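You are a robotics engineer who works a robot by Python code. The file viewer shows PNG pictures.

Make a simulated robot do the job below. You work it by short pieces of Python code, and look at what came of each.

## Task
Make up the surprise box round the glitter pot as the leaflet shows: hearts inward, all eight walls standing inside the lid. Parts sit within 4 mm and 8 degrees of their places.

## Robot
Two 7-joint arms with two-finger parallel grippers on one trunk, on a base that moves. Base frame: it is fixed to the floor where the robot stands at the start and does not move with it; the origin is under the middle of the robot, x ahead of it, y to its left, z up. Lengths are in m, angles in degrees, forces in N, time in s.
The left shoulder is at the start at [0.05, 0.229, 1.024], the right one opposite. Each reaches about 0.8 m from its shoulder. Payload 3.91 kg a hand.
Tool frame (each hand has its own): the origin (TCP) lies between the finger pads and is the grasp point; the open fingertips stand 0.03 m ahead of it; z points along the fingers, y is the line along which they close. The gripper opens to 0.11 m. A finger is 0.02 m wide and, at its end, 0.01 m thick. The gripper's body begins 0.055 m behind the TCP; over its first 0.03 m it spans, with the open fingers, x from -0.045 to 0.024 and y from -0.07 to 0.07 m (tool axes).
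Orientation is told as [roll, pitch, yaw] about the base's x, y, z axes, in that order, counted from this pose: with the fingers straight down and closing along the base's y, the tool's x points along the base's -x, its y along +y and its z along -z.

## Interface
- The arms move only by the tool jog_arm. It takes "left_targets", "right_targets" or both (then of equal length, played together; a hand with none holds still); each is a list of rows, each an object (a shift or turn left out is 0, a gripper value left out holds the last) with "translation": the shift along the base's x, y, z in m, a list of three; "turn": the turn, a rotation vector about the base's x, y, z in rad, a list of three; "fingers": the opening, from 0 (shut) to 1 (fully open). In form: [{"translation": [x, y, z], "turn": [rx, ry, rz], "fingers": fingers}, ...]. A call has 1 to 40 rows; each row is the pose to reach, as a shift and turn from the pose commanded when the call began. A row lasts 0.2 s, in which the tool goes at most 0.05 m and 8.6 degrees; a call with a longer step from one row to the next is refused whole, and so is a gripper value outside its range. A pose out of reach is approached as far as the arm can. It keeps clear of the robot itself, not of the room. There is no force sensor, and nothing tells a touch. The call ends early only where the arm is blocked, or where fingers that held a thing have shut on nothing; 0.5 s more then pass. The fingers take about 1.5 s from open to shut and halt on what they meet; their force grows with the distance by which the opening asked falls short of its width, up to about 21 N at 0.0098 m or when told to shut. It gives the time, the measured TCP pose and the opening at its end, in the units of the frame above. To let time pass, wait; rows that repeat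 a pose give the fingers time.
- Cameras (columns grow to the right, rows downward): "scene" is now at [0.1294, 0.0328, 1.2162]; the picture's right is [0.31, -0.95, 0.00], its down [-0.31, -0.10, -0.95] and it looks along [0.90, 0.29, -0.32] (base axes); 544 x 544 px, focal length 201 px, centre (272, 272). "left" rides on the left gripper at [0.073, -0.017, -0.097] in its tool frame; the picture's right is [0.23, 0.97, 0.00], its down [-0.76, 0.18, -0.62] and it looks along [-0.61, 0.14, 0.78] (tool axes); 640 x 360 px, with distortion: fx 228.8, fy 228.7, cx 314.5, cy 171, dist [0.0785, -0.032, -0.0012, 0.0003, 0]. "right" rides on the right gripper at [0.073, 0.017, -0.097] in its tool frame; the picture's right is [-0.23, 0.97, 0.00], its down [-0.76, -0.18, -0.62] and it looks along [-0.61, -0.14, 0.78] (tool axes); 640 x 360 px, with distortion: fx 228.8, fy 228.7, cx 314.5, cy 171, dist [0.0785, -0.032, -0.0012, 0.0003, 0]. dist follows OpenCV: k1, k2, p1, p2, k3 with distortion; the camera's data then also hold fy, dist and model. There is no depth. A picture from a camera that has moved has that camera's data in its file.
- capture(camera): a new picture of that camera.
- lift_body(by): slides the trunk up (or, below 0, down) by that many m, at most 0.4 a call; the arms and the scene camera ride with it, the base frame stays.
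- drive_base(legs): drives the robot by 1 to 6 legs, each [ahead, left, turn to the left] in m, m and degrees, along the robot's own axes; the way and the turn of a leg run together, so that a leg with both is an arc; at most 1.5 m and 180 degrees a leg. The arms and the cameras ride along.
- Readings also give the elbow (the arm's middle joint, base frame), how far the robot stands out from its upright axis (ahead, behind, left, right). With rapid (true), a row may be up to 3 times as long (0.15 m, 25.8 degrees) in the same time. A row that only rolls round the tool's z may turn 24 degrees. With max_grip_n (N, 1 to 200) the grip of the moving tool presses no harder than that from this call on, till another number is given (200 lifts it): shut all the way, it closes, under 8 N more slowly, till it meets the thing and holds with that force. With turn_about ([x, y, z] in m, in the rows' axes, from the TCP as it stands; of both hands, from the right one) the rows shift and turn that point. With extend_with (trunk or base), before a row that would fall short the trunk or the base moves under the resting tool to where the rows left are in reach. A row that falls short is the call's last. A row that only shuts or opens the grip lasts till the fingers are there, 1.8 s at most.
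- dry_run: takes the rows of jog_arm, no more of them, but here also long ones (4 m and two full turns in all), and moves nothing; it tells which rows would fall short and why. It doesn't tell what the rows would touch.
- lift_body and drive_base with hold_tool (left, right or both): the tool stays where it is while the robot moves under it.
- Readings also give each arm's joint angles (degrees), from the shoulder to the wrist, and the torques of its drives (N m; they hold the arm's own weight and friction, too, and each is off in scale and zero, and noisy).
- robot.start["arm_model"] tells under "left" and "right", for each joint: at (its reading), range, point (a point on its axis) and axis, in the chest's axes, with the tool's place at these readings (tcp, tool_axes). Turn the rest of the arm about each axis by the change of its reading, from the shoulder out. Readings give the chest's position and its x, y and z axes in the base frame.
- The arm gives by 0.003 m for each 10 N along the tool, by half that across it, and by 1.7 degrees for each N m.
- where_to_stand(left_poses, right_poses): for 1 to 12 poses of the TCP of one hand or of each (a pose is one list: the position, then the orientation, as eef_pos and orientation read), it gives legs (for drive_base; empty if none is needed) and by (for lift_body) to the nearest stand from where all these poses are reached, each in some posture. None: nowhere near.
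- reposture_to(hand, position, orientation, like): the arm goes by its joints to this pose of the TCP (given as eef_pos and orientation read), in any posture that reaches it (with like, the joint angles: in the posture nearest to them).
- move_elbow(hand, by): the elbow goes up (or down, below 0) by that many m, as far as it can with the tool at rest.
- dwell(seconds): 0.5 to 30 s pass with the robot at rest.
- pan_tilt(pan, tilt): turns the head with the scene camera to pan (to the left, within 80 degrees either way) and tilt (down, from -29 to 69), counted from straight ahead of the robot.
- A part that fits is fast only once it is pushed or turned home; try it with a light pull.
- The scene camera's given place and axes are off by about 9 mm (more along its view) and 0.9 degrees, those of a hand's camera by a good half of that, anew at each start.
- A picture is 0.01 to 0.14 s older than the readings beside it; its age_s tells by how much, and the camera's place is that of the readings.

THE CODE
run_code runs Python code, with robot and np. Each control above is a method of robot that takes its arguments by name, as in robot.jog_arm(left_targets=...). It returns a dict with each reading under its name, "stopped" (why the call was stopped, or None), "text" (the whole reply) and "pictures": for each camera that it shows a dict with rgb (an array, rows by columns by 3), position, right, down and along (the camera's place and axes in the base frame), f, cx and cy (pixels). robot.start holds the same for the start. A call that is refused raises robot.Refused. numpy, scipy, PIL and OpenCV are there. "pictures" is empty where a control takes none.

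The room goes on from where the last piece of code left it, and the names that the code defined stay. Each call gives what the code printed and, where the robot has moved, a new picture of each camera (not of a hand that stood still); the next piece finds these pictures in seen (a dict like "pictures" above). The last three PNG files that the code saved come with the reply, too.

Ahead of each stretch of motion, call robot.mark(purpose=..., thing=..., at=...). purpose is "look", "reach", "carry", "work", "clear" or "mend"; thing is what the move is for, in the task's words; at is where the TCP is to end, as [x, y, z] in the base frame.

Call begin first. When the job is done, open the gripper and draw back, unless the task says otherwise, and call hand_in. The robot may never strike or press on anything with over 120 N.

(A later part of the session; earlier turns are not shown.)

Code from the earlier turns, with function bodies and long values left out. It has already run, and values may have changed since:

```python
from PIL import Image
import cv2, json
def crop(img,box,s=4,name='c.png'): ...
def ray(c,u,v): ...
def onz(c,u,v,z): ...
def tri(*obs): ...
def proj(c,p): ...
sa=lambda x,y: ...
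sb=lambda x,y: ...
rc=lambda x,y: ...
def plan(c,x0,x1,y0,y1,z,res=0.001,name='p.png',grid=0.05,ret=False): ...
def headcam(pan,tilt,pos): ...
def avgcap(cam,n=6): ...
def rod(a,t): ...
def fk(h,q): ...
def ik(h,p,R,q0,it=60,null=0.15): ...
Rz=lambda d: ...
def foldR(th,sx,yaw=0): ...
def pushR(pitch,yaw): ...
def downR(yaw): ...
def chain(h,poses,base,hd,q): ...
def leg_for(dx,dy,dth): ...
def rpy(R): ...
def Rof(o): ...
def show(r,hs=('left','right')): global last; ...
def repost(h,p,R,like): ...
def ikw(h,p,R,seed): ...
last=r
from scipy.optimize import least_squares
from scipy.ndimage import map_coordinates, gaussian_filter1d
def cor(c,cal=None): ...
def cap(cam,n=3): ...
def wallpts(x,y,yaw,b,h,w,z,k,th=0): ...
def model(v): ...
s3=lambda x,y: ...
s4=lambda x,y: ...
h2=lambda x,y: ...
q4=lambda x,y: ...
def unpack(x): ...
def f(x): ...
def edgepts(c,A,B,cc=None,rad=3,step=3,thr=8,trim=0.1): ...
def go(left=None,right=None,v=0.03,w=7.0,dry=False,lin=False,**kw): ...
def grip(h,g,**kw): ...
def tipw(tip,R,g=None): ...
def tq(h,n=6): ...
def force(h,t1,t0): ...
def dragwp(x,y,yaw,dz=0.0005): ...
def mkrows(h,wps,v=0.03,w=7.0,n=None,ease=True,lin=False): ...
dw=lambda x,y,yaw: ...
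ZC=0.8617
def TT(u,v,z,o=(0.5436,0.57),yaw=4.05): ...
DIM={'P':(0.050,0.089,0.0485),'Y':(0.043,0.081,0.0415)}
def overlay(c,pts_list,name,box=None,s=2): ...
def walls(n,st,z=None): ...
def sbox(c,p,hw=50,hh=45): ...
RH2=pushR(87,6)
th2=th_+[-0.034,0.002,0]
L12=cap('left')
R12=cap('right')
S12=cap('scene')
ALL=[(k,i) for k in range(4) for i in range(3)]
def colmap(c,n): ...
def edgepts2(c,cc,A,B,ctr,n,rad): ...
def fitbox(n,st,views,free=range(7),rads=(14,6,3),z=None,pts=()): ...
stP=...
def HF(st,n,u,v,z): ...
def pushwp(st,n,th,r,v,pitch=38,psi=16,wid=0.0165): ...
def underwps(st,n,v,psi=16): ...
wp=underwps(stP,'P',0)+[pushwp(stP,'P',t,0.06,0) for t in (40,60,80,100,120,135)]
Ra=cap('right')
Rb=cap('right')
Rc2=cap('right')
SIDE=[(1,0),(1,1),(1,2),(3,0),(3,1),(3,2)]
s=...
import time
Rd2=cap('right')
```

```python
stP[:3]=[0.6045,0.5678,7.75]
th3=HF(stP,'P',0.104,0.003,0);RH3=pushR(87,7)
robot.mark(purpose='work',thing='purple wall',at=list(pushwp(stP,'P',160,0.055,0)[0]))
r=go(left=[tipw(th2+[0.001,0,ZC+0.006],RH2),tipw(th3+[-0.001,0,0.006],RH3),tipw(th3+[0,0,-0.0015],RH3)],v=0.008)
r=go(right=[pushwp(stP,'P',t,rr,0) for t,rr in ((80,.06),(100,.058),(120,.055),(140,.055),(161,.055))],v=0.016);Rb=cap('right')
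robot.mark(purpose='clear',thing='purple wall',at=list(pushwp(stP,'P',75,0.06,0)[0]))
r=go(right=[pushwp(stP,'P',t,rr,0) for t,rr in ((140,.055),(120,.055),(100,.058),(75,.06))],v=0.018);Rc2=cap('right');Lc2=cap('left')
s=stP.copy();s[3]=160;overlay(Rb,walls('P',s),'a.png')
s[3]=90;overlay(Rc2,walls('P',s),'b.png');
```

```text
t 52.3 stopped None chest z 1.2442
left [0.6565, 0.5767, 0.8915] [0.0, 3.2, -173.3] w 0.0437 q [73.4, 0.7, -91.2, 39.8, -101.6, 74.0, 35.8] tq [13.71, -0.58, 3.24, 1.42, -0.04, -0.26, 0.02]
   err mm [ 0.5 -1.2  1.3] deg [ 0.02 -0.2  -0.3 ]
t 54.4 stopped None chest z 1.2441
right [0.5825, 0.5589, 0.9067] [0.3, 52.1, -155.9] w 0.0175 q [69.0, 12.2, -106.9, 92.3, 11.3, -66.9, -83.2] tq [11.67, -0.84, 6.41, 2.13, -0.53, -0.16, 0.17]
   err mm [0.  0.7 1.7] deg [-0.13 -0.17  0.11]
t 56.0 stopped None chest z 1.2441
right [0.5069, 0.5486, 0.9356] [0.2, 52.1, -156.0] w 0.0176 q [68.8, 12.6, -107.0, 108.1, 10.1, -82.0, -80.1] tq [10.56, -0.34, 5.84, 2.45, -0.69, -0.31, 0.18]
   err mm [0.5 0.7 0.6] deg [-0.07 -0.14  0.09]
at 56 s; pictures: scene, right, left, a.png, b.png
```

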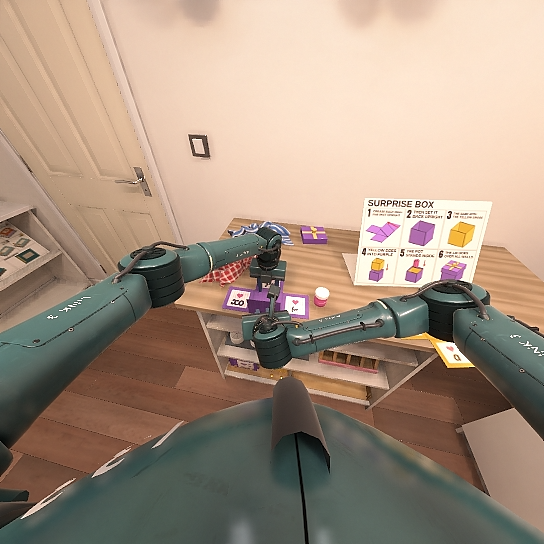

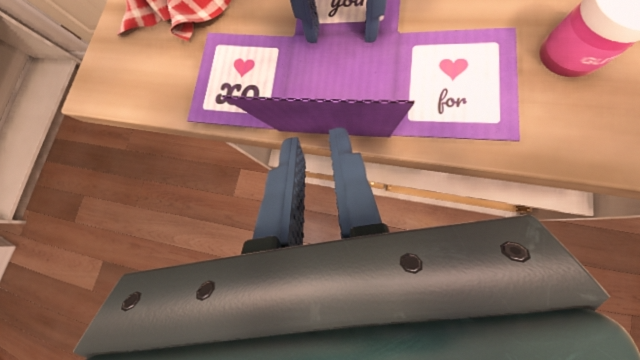

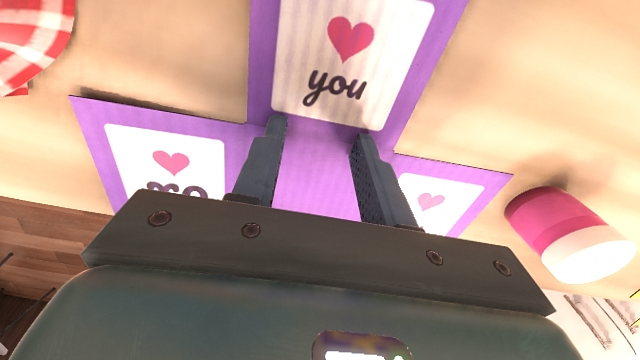

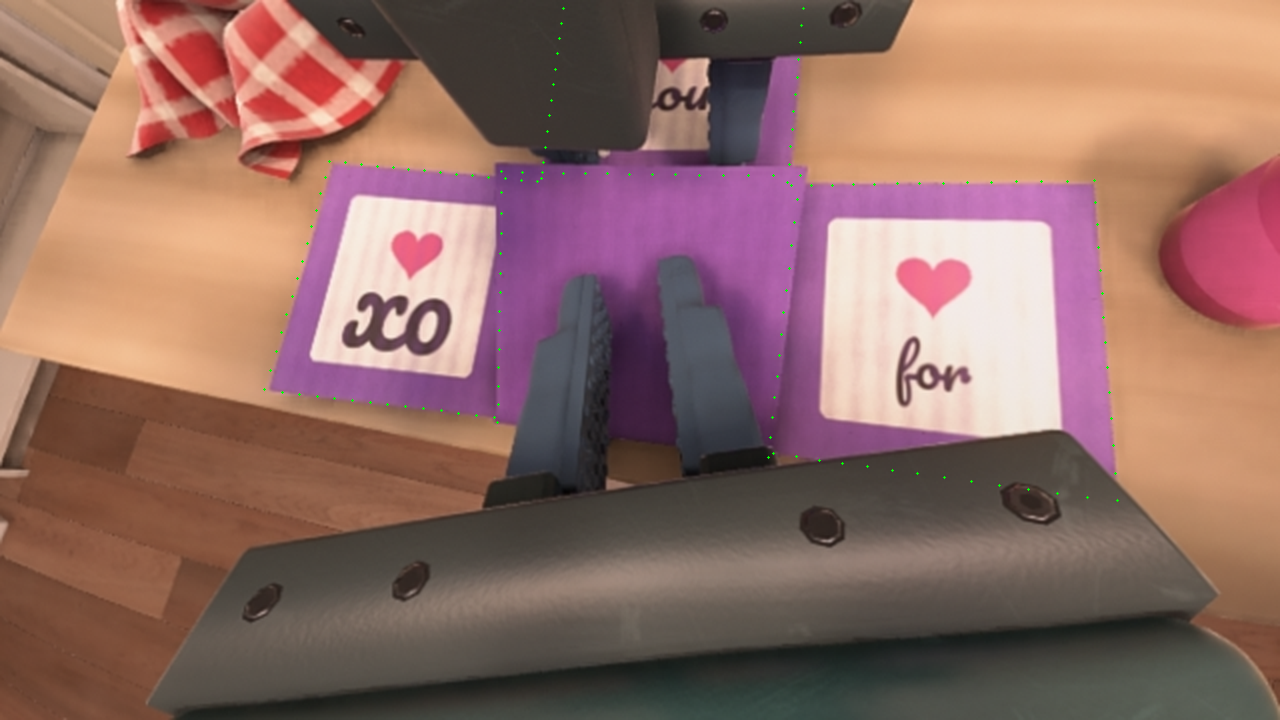

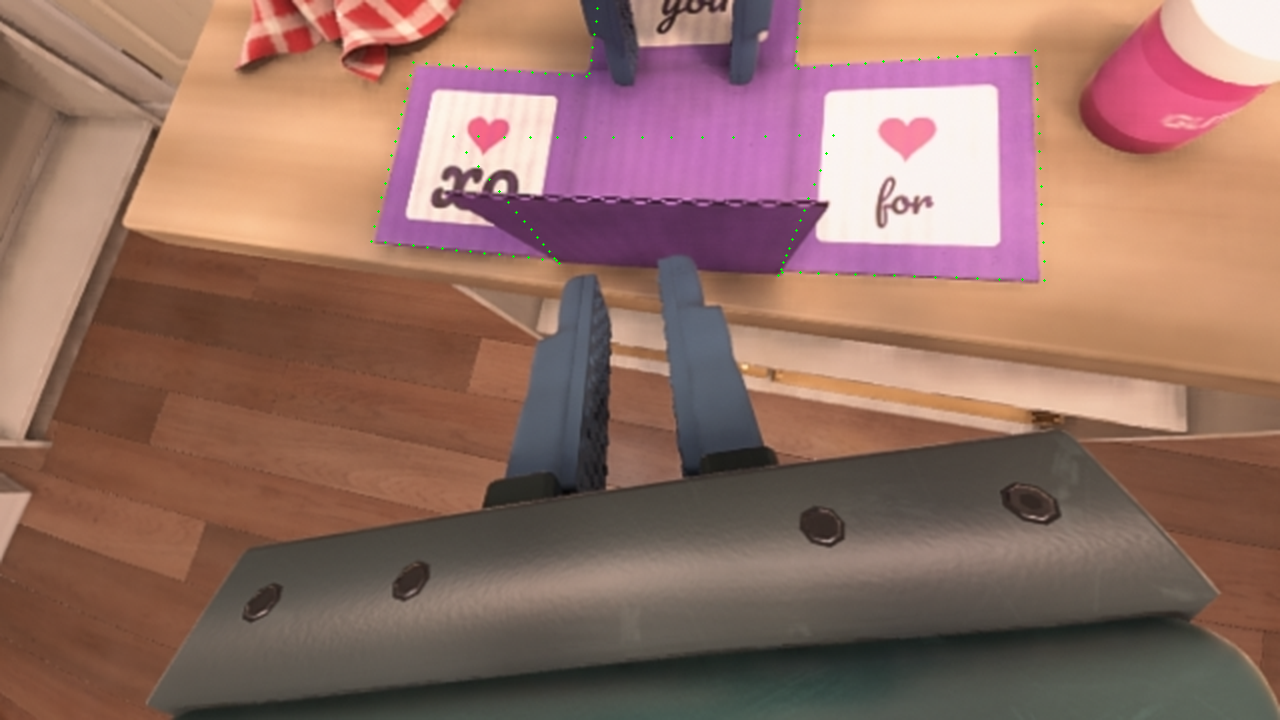

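```python
for c,a,p1,p2 in ((Rb,160,(247.5,81.5),(403.5,83.5)),(Rc2,80,(222,96),(414.5,101.5))):
    s=stP.copy();s[3]=a
    s=fitbox('P',s,[(c,SIDE)],free=[0,1,2,3],pts=[(c,0,1,p1),(c,0,2,p2)]*2)
```

```text
fit [  0.6045   0.5677   7.7787 151.9917   2.0654   4.4021   6.5377] [(101, 0.39), (2, 3.51), (2, 0.33), (2, 3.51), (2, 0.33)]
fit [ 0.6044  0.5691  7.5224 79.7146  2.0654  4.4021  6.5377] [(120, 0.53), (2, 1.05), (2, 2.03), (2, 1.05), (2, 2.03)]
at 56 s; pictures: none, as the robot has not moved
```

```python
def topedge(c,n,st,k=0,lo=50,hi=115,show_=True):
    # angle whose projected top and side edges best match picture edges
    cc=cor(c);g=cv2.GaussianBlur(np.asarray(c['rgb'],np.float32),(0,0),0.8);best=[]
    for a in np.arange(lo,hi,0.2):
        W=wallpts(st[0],st[1],st[2],*DIM[n],ZC,k,a);sc=0
        p=proj(cc,np.linspace(W[1],W[2],60)[2:-2]);d=p[-1]-p[0];d/=np.linalg.norm(d);nn=np.array([-d[1],d[0]])
        sm=lambda q:np.stack([map_coordinates(g[...,j],[q[:,1]-.5,q[:,0]-.5],order=1,mode='nearest') for j in range(3)],1)
        sc=np.linalg.norm(sm(p+1.0*nn)-sm(p-1.0*nn),axis=1);best.append((np.mean(np.sqrt(sc))**2,a))
    b=max(best)
    if show_: print('top edge angle %.1f score %.1f'%(b[1],b[0]))
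    return b[1]
topedge(Rc2,'P',stP)
robot.dwell(seconds=2);topedge(cap('right'),'P',stP)
robot.mark(purpose='work',thing='purple wall',at=list(pushwp(stP,'P',177,0.058,0)[0]))
r=go(right=[pushwp(stP,'P',t,rr,0) for t,rr in ((100,.058),(120,.055),(140,.055),(160,.056),(177,.057))],v=0.016);Rb=cap('right')
robot.mark(purpose='clear',thing='purple wall',at=list(pushwp(stP,'P',72,0.06,0)[0]))
r=go(right=[pushwp(stP,'P',t,rr,0) for t,rr in ((160,.056),(140,.055),(120,.055),(100,.058),(72,.06))],v=0.018);Rc2=cap('right')
s=stP.copy();s[3]=175;overlay(Rb,walls('P',s),'a.png')
s[3]=topedge(Rc2,'P',stP);overlay(Rc2,walls('P',s),'b.png');
```

```text
top edge angle 80.0 score 82.8
top edge angle 79.8 score 81.8
t 59.9 stopped None chest z 1.244
right [0.586, 0.5591, 0.8997] [0.3, 52.6, -155.8] w 0.0181 q [67.7, 11.8, -106.4, 90.0, 10.0, -65.6, -83.6] tq [7.53, -0.1, 1.91, -0.27, 0.53, 0.53, 0.42]
   err mm [-3.3 -0.1  8.3] deg [ 0.08 -0.62  0.21]
t 62.0 stopped None chest z 1.2444
right [0.5041, 0.5473, 0.9347] [0.2, 52.0, -155.9] w 0.0176 q [68.4, 12.7, -107.3, 108.4, 9.7, -82.4, -79.8] tq [10.89, -0.59, 6.7, 2.4, -0.62, -0.11, 0.14]
   err mm [ 0.7 -0.2  1.3] deg [-0.11 -0.05  0.19]
top edge angle 87.2 score 92.9
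at 62 s; pictures: scene, a.png, b.png
```

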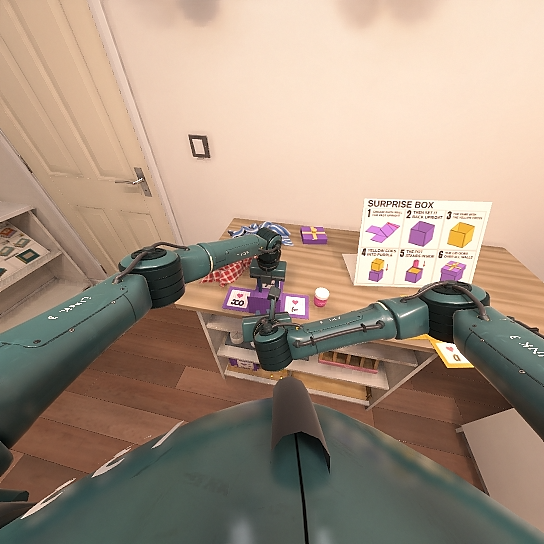

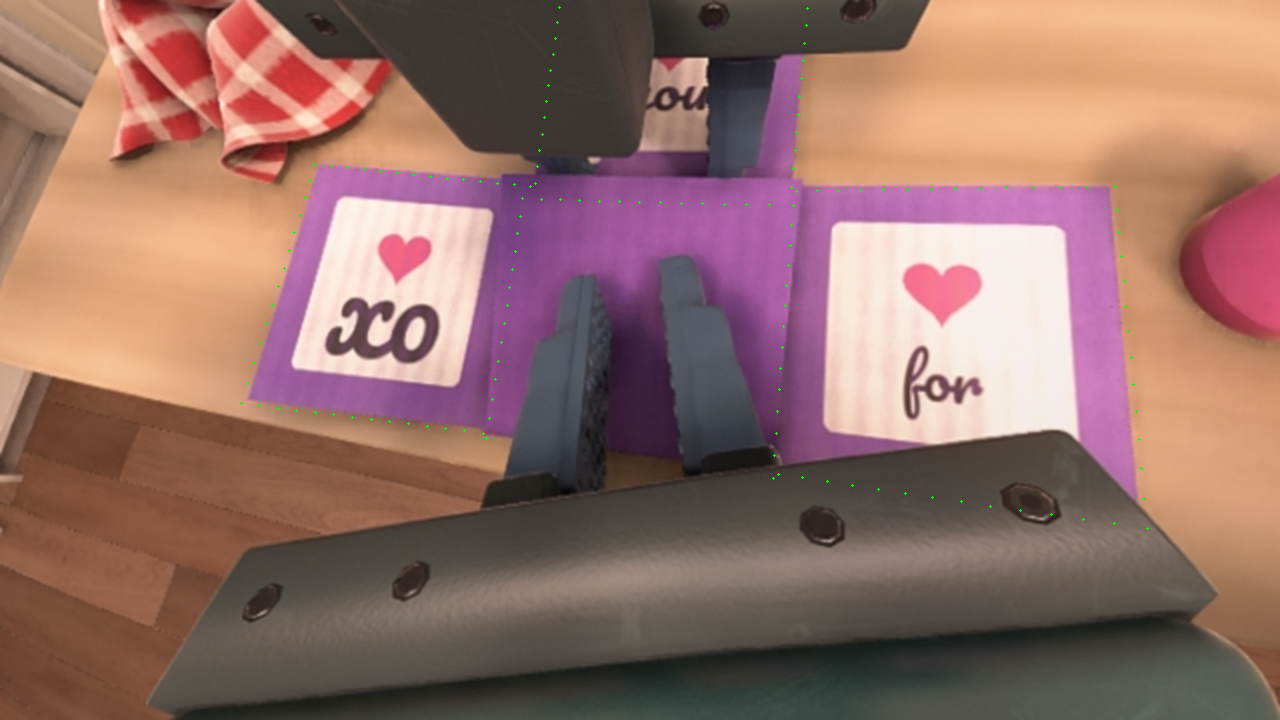

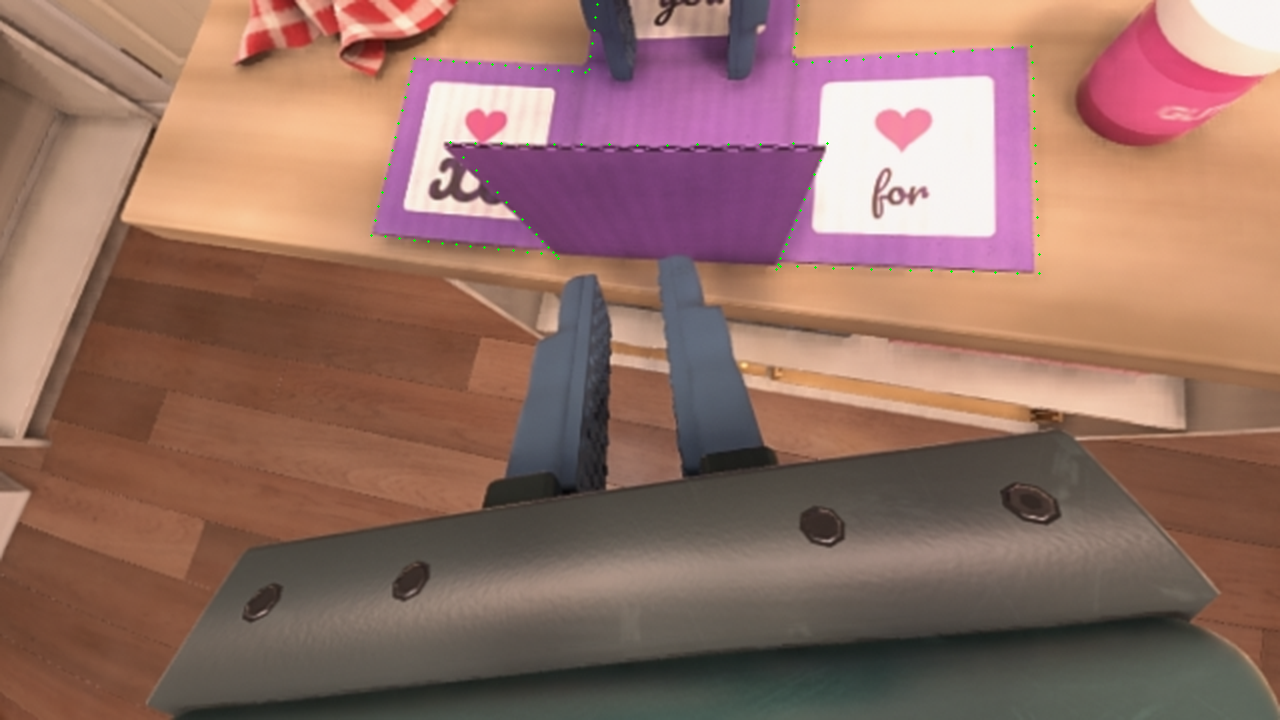

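```python
stP=fitbox('P',stP,[(Rc2,SIDE)],free=[0,1,2]);topedge(Rc2,'P',stP)
robot.mark(purpose='work',thing='purple wall',at=list(pushwp(stP,'P',94,0.06,0)[0]))
r=go(right=[pushwp(stP,'P',t,.06,0) for t in (84,94)],v=0.012);topedge(cap('right'),'P',stP)
r=go(right=[pushwp(stP,'P',t,.06,0) for t in (86,78)],v=0.004);Rc3=cap('right');topedge(Rc3,'P',stP)
```

```text
fit [ 0.606   0.5693  7.5438 -2.9092  2.0654  4.4021  6.5377] [(120, 0.56)]
top edge angle 86.0 score 91.8
t 63.3 stopped None chest z 1.2444
right [0.5302, 0.5516, 0.9418] [0.2, 52.1, -156.4] w 0.0176 q [70.0, 13.1, -105.6, 105.2, 12.0, -79.0, -81.8] tq [11.87, -0.95, 6.8, 2.22, -0.62, -0.12, 0.1]
   err mm [ 1.  -1.   1.1] deg [-0.07 -0.14 -0.1 ]
top edge angle 93.6 score 89.6
t 64.7 stopped None chest z 1.2444
right [0.5109, 0.5497, 0.9376] [0.1, 52.1, -156.4] w 0.0176 q [68.7, 12.5, -106.5, 107.2, 10.3, -81.8, -80.3] tq [10.68, -0.77, 6.55, 2.28, -0.7, -0.21, 0.17]
   err mm [-0.1 -0.5  1.2] deg [-0.02 -0.12 -0.02]
top edge angle 86.0 score 95.9
at 65 s; pictures: scene, right
```

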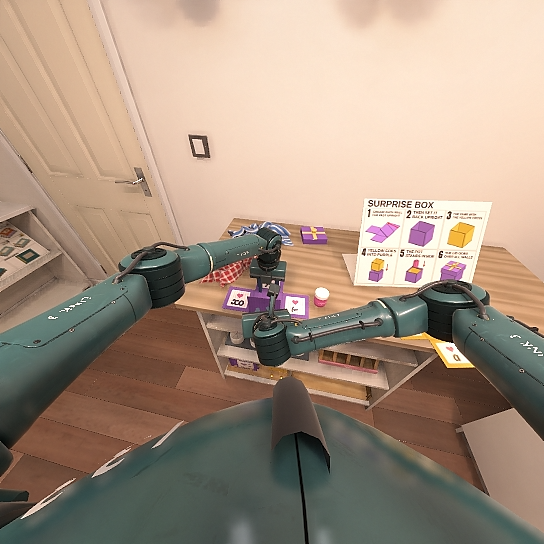

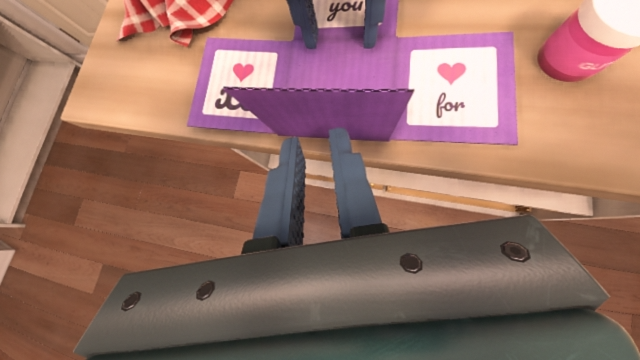

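```python
def wrench(h,q,t1,t0):
    p,R,ax,pt=fk(h,q);tip=p+0.03*R[:,2];J=np.c_[np.cross(ax,tip-pt),ax];wt=1/np.array([.6,.6,.3,.3,.08,.08,.08])
    F=np.linalg.lstsq(J*wt[:,None],-(np.array(t1)-t0)*wt,rcond=None)[0];C=np.array(last['chest axes']).T
    f,m=F[:3],F[3:];print('F',(C@f).round(1),'M about tip',(C@m).round(2),'closest point (tool, from tip)',(R.T@np.cross(f,m)/(f@f)).round(3),'f tool',(R.T@f).round(1))
wrench('right',[67.7, 11.8, -106.4, 90.0, 10.0, -65.6, -83.6],[7.53, -0.1, 1.91, -0.27, 0.53, 0.53, 0.42],[11.67, -0.84, 6.41, 2.13, -0.53, -0.16, 0.17])
cc=cor(Rb)
for a in (160,163,166,170):
    print(a,proj(cc,wallpts(*stP[:3],*DIM['P'],ZC,0,a))[1:3].round(1).tolist())
crop(Rb['rgb'],(220,50,430,240),6,'a.png')
```

```text
F [-4.8 -4.2 17.8] M about tip [-0.7   0.97  0.03] closest point (tool, from tip) [-0.053  0.012 -0.033] f tool [ 10.4   2.  -15.6]
160 [[244.7, 84.9], [401.1, 87.5]]
163 [[248.3, 86.9], [399.9, 89.6]]
166 [[251.6, 89.1], [398.6, 92.0]]
170 [[255.6, 92.4], [397.0, 95.6]]
at 65 s; pictures: a.png
```

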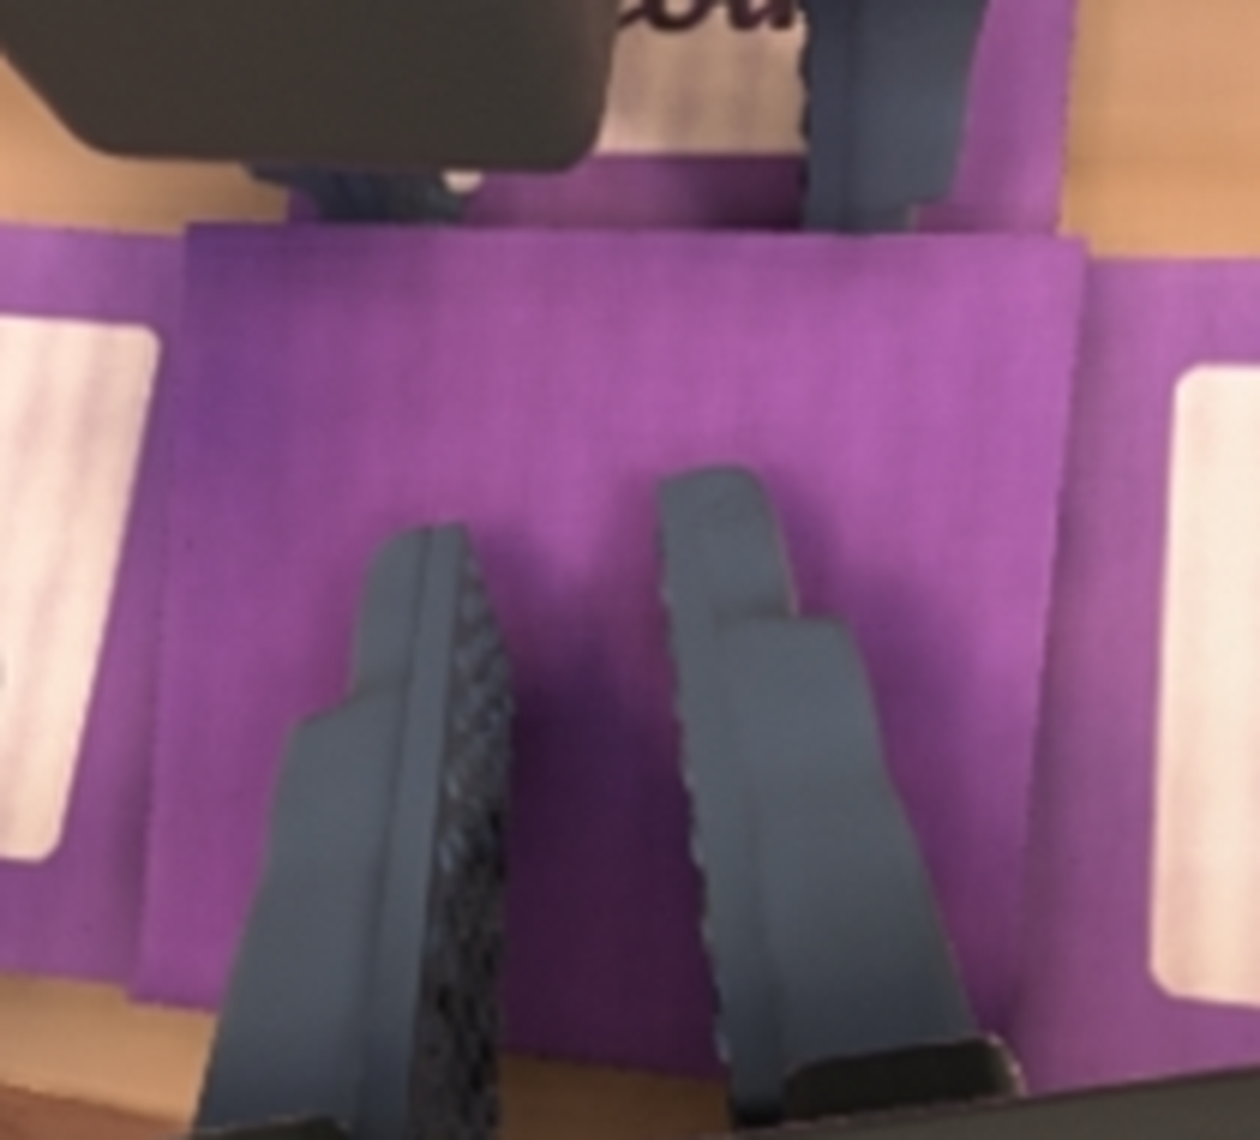

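```python
robot.mark(purpose='work',thing='purple wall',at=list(pushwp(stP,'P',166,0.058,0)[0]))
r=go(right=[pushwp(stP,'P',t,rr,0) for t,rr in ((100,.058),(120,.055),(140,.055),(166,.056))],v=0.016)
r=robot.dwell(seconds=3);show(r);Rb=cap('right')
robot.mark(purpose='clear',thing='purple wall',at=list(pushwp(stP,'P',75,0.06,0)[0]))
r=go(right=[pushwp(stP,'P',t,rr,0) for t,rr in ((140,.055),(120,.055),(100,.058),(75,.06))],v=0.018);Rc2=cap('right')
stP=fitbox('P',stP,[(Rc2,SIDE)],free=[0,1,2])
s=stP.copy();s[3]=163;overlay(Rb,walls('P',s),'a.png')
s[3]=topedge(Rc2,'P',stP,hi=140);overlay(Rc2,walls('P',s),'b.png');
```

```text
t 66.4 stopped None chest z 1.2444
right [0.5845, 0.5586, 0.9023] [0.2, 52.1, -156.4] w 0.0175 q [67.8, 11.8, -106.1, 90.7, 10.7, -66.5, -83.7] tq [12.82, 0.0, 6.42, 2.29, -0.59, -0.25, 0.29]
   err mm [-2.3 -1.6  1.1] deg [-0.07 -0.14 -0.1 ]
t 69.4 stopped None chest z 1.2444
left [0.656, 0.5779, 0.8916] [0.0, 3.0, -173.2] w 0.0437 q [73.3, 0.7, -91.2, 39.7, -101.6, 74.0, 35.8] tq [13.86, -0.56, 3.11, 1.02, -0.02, -0.04, -0.05]
   err mm [-0.   0.   1.4] deg [-0.   0.  -0.2]
right [0.5849, 0.5587, 0.9021] [0.2, 52.1, -156.4] w 0.0176 q [67.8, 11.8, -106.1, 90.6, 10.7, -66.4, -83.7] tq [12.56, 0.01, 6.59, 2.11, -0.53, -0.15, 0.21]
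   err mm [-1.9 -1.5  0.9] deg [-0.07 -0.14 -0.1 ]
t 71.3 stopped None chest z 1.2436
right [0.5067, 0.5478, 0.9366] [0.1, 52.1, -156.4] w 0.0176 q [69.0, 12.4, -107.0, 107.9, 10.4, -82.4, -79.8] tq [10.84, -1.03, 6.41, 2.29, -0.67, -0.29, 0.22]
   err mm [-1.1 -1.9  1.6] deg [-0.02 -0.12 -0.02]
fit [ 0.6052  0.5692  7.5036 -2.9092  2.0654  4.4021  6.5377] [(120, 0.52)]
top edge angle 94.8 score 78.7
at 71 s; pictures: scene, right, a.png, b.png
```

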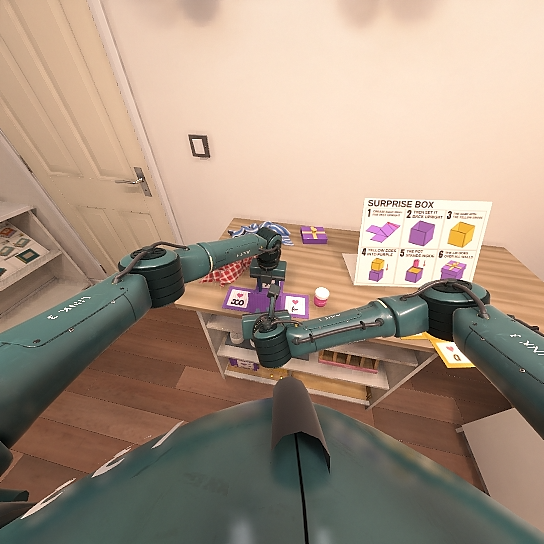

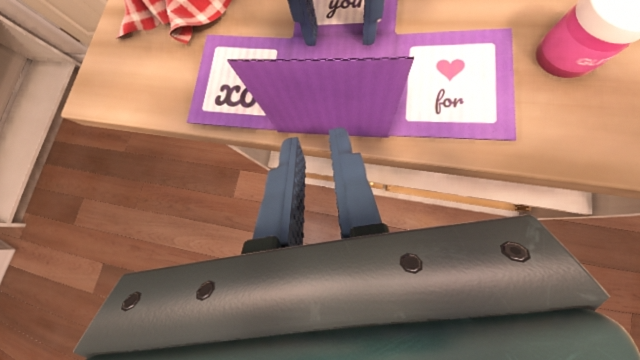

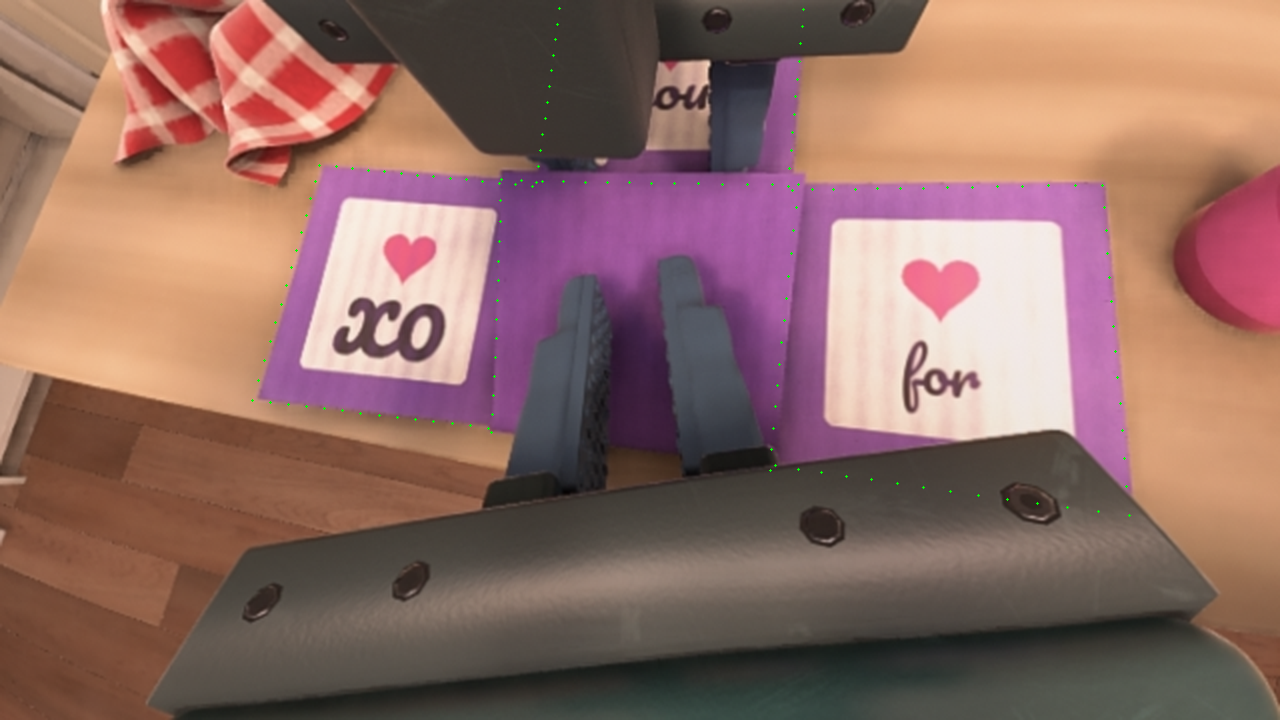

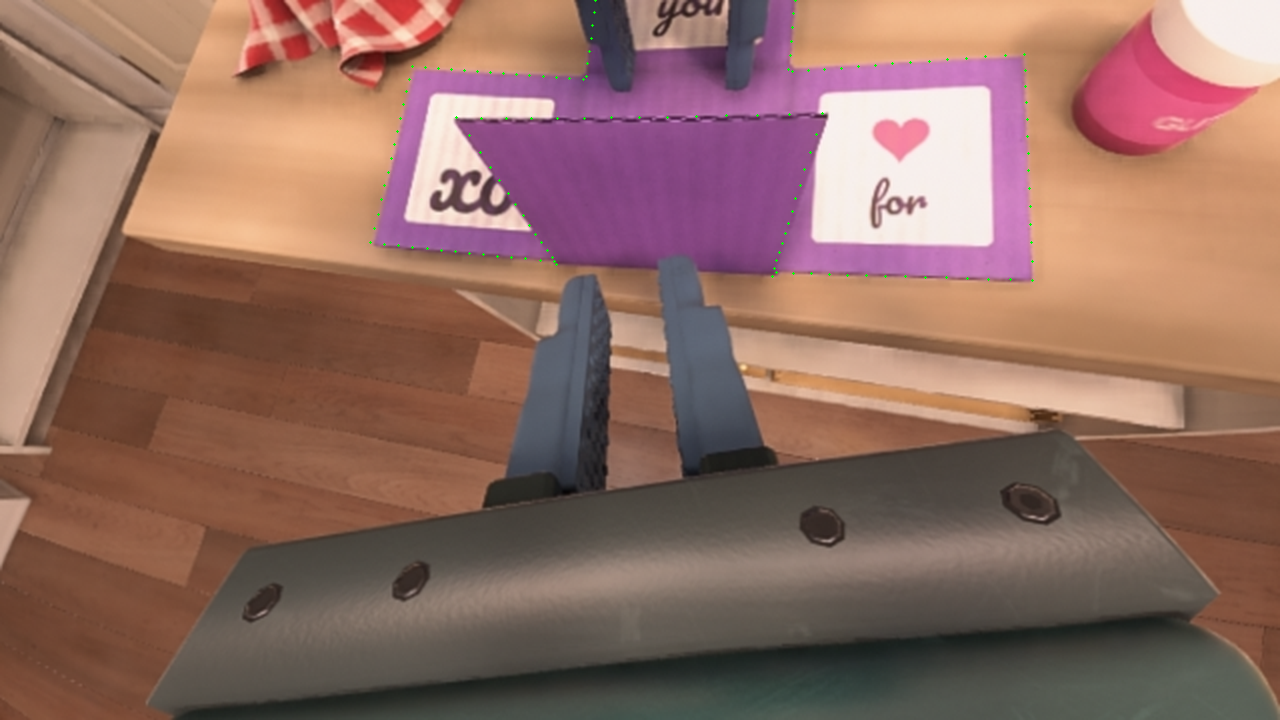

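```python
def pullwp(st,n,th,v=0,up=0.0,psi=16,al=0.018):
    R=pushR(38,psi);t=np.radians(th);e=DIM[n][1]*np.array([-np.cos(t),0,np.sin(t)])
    p=e+al*R[:,2]+(0.0105+up)*R[:,0]+[0,v,0];return tipw(HF(st,n,*p),Rz(st[2])@R)
def hfwp(st,n,u,v,z,psi=16,g=None): return tipw(HF(st,n,u,v,z),Rz(st[2])@pushR(38,psi),g)
robot.mark(purpose='work',thing='purple wall',at=list(pullwp(stP,'P',50)[0]))
r=go(right=[hfwp(stP,'P',-0.016,0,0.1),hfwp(stP,'P',0.008,0.003,0.108),pullwp(stP,'P',95,up=0.006),pullwp(stP,'P',80,up=0.001),pullwp(stP,'P',65),pullwp(stP,'P',50)],v=0.016)
Rb=cap('right');topedge(Rb,'P',stP,lo=35,hi=80)
r=go(right=[pullwp(stP,'P',65),pullwp(stP,'P',80,up=0.002),hfwp(stP,'P',0.008,0.003,0.108),hfwp(stP,'P',-0.02,0,0.104),hfwp(stP,'P',-0.03,0,0.085)],v=0.016)
Rc2=cap('right');stP=fitbox('P',stP,[(Rc2,SIDE)],free=[0,1,2])
s=stP.copy();s[3]=topedge(Rc2,'P',stP,lo=60);overlay(Rc2,walls('P',s),'b.png');
```

```text
t 74.4 stopped None chest z 1.2436
right [0.4954, 0.5543, 0.9468] [0.1, 52.1, -156.4] w 0.0176 q [68.7, 11.2, -105.9, 109.6, 10.9, -85.4, -80.2] tq [10.77, -0.43, 6.39, 2.57, -0.63, -0.21, 0.17]
   err mm [-0.8  0.3  1.3] deg [-0.02 -0.12  0.02]
top edge angle 68.0 score 42.4
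t 76.8 stopped None chest z 1.2435
right [0.5024, 0.5482, 0.9644] [0.1, 52.1, -156.5] w 0.0176 q [71.4, 12.7, -104.9, 111.6, 13.5, -85.4, -80.8] tq [11.24, 0.2, 6.53, 2.28, -0.54, -0.13, 0.1]
   err mm [-1.8 -1.1 -0.8] deg [-0.02 -0.12 -0.08]
fit [ 0.6049  0.5687  7.485  -2.9092  2.0654  4.4021  6.5377] [(120, 0.47)]
top edge angle 73.4 score 42.0
at 77 s; pictures: scene, right, b.png
```

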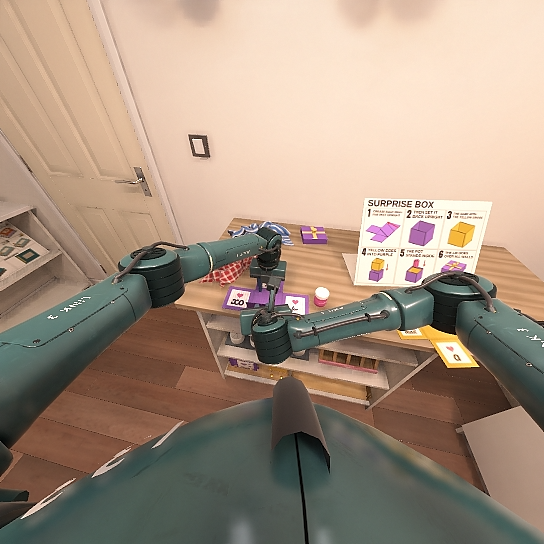

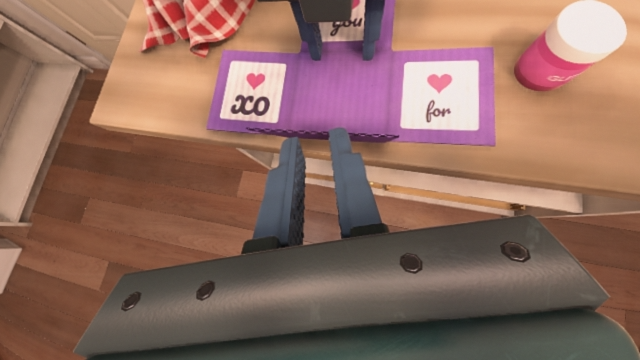

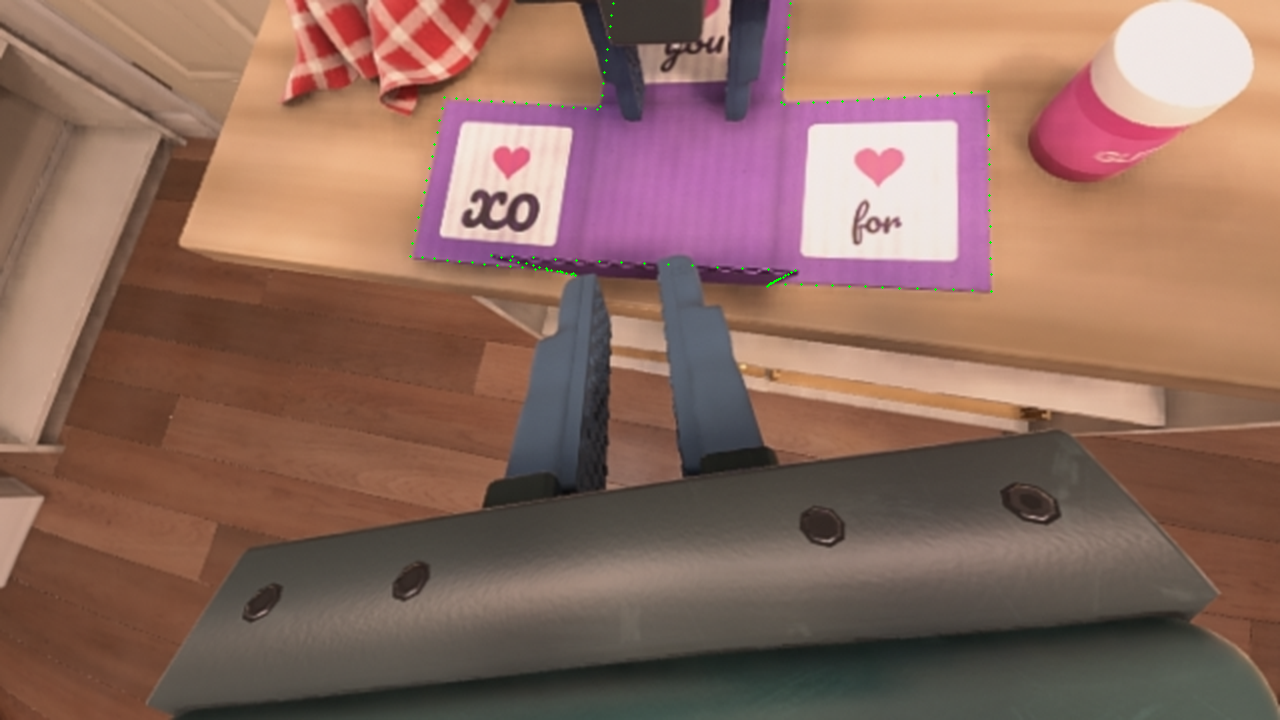

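```python
robot.mark(purpose='work',thing='purple wall',at=list(pushwp(stP,'P',90,0.07,0)[0]))
r=go(right=[hfwp(stP,'P',-0.036,0,0.075),pushwp(stP,'P',75,.07,0),pushwp(stP,'P',90.5,.07,0)],v=0.008);topedge(cap('right'),'P',stP,lo=80)
robot.mark(purpose='clear',thing='purple wall',at=list(hfwp(stP,'P',-0.03,0,0.07)[0]))
r=go(right=[hfwp(stP,'P',-0.03,0,0.07)],v=0.01);Rc2=cap('right');stP=fitbox('P',stP,[(Rc2,SIDE)],free=[0,1,2]);topedge(Rc2,'P',stP,lo=76)
```

```text
t 78.4 stopped None chest z 1.2435
right [0.5246, 0.5502, 0.9513] [0.1, 52.1, -156.4] w 0.0176 q [71.0, 13.2, -105.3, 107.1, 13.1, -80.6, -81.7] tq [11.8, -0.59, 6.78, 2.45, -0.58, -0.21, 0.13]
   err mm [ 0.5 -1.3  1. ] deg [-0.02 -0.12  0.04]
top edge angle 89.4 score 63.8
t 79.5 stopped None chest z 1.2435
right [0.5029, 0.5479, 0.9515] [0.1, 52.1, -156.5] w 0.0176 q [70.2, 12.6, -105.9, 110.2, 11.9, -84.3, -80.3] tq [10.47, -0.89, 6.64, 2.57, -0.68, -0.31, 0.21]
   err mm [-1.  -1.   1.3] deg [-0.02 -0.12 -0.06]
fit [ 0.6046  0.5685  7.4058 -2.9092  2.0654  4.4021  6.5377] [(120, 0.43)]
top edge angle 89.2 score 87.7
at 80 s; pictures: scene, right
```

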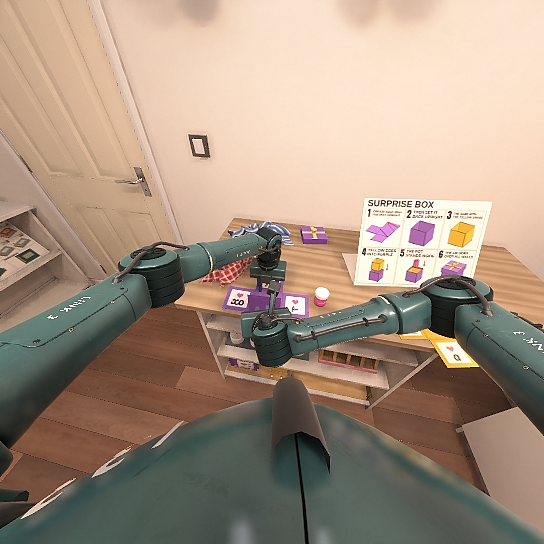

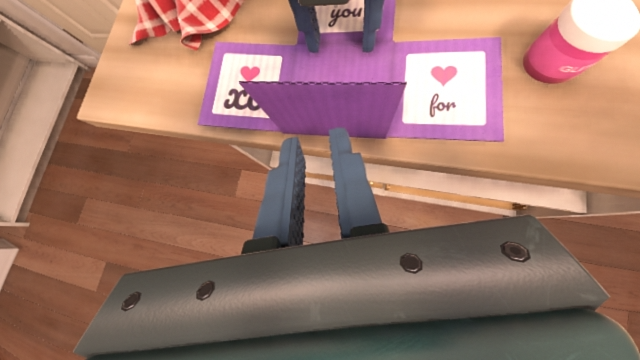

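```python
def pinchwp(st,n,z,g=None,u=0,v=None,s=1):
    v=(DIM[n][0]-0.016)*s if v is None else v
    return tipw(HF(st,n,u,v,z),downR(180+90*s+st[2]),g)
def standby(st,n,s=1): return hfwp(st,n,-DIM[n][1]-0.04,0.01*s,0.035,16*s)
def turnwps(st,n,c1,yaw1,zg,s=1,out=0.008,lean=0):
    # hand holds the front wall; turn so that it becomes the side wall on the holder's side
    W=[]
    for f in (0.25,0.5,0.75,1):
        c=np.array(st[:2])*(1-f)+np.array(c1)*f-[out*np.sin(np.pi*f),0];y=st[2]*(1-f)+(yaw1-90*s)*f
        W.append(pinchwp([c[0],c[1],y],n,zg+0.002*np.sin(np.pi*f),s=s))
    return W
CP=(0.604,0.568)
wL=[tipw(HF(stP,'P',0.10,0.005,0.035),pushR(88,14),0.35),tipw(HF(stP,'P',0.05,0.025,0.1),downR(180+60),0.25),pinchwp(stP,'P',0.102),pinchwp(stP,'P',0.064)]
go(left=wL+turnwps(stP,'P',CP,5,0.064),dry=True)
robot.mark(purpose='reach',thing='purple wall',at=list(wL[-1][0]))
r=go(left=wL[:3],right=[standby(stP,'P')],v=0.025)
L13=cap('left');s=stP.copy();s[3]=89.2;overlay(L13,walls('P',s),'a.png')
S13=cap('scene');plan(cor(S13),0.45,0.95,0.3,0.9,0.865,0.0006,'b.png')
```

```text
29 every row is in reach
t 83.0 stopped None chest z 1.2434
left [0.5505, 0.5956, 0.9935] [0.2, -0.1, -82.6] w 0.0285 q [78.4, 23.7, -84.6, 86.9, -100.8, 89.8, 148.1] tq [14.75, -0.36, 6.46, 1.15, 0.02, 0.09, -0.07]
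   err mm [-0.2 -0.2 -0.2] deg [-0.07 -0.21 -0.01]
right [0.4036, 0.5463, 0.9142] [0.1, 52.1, -156.4] w 0.0176 q [60.9, 4.9, -112.8, 114.7, 3.2, -98.2, -73.1] tq [8.94, -1.37, 5.86, 2.85, -0.58, -0.33, 0.15]
   err mm [-0.5  0.3 -1. ] deg [-0.02 -0.12  0.12]
at 83 s; pictures: scene, right, left, a.png, b.png
```

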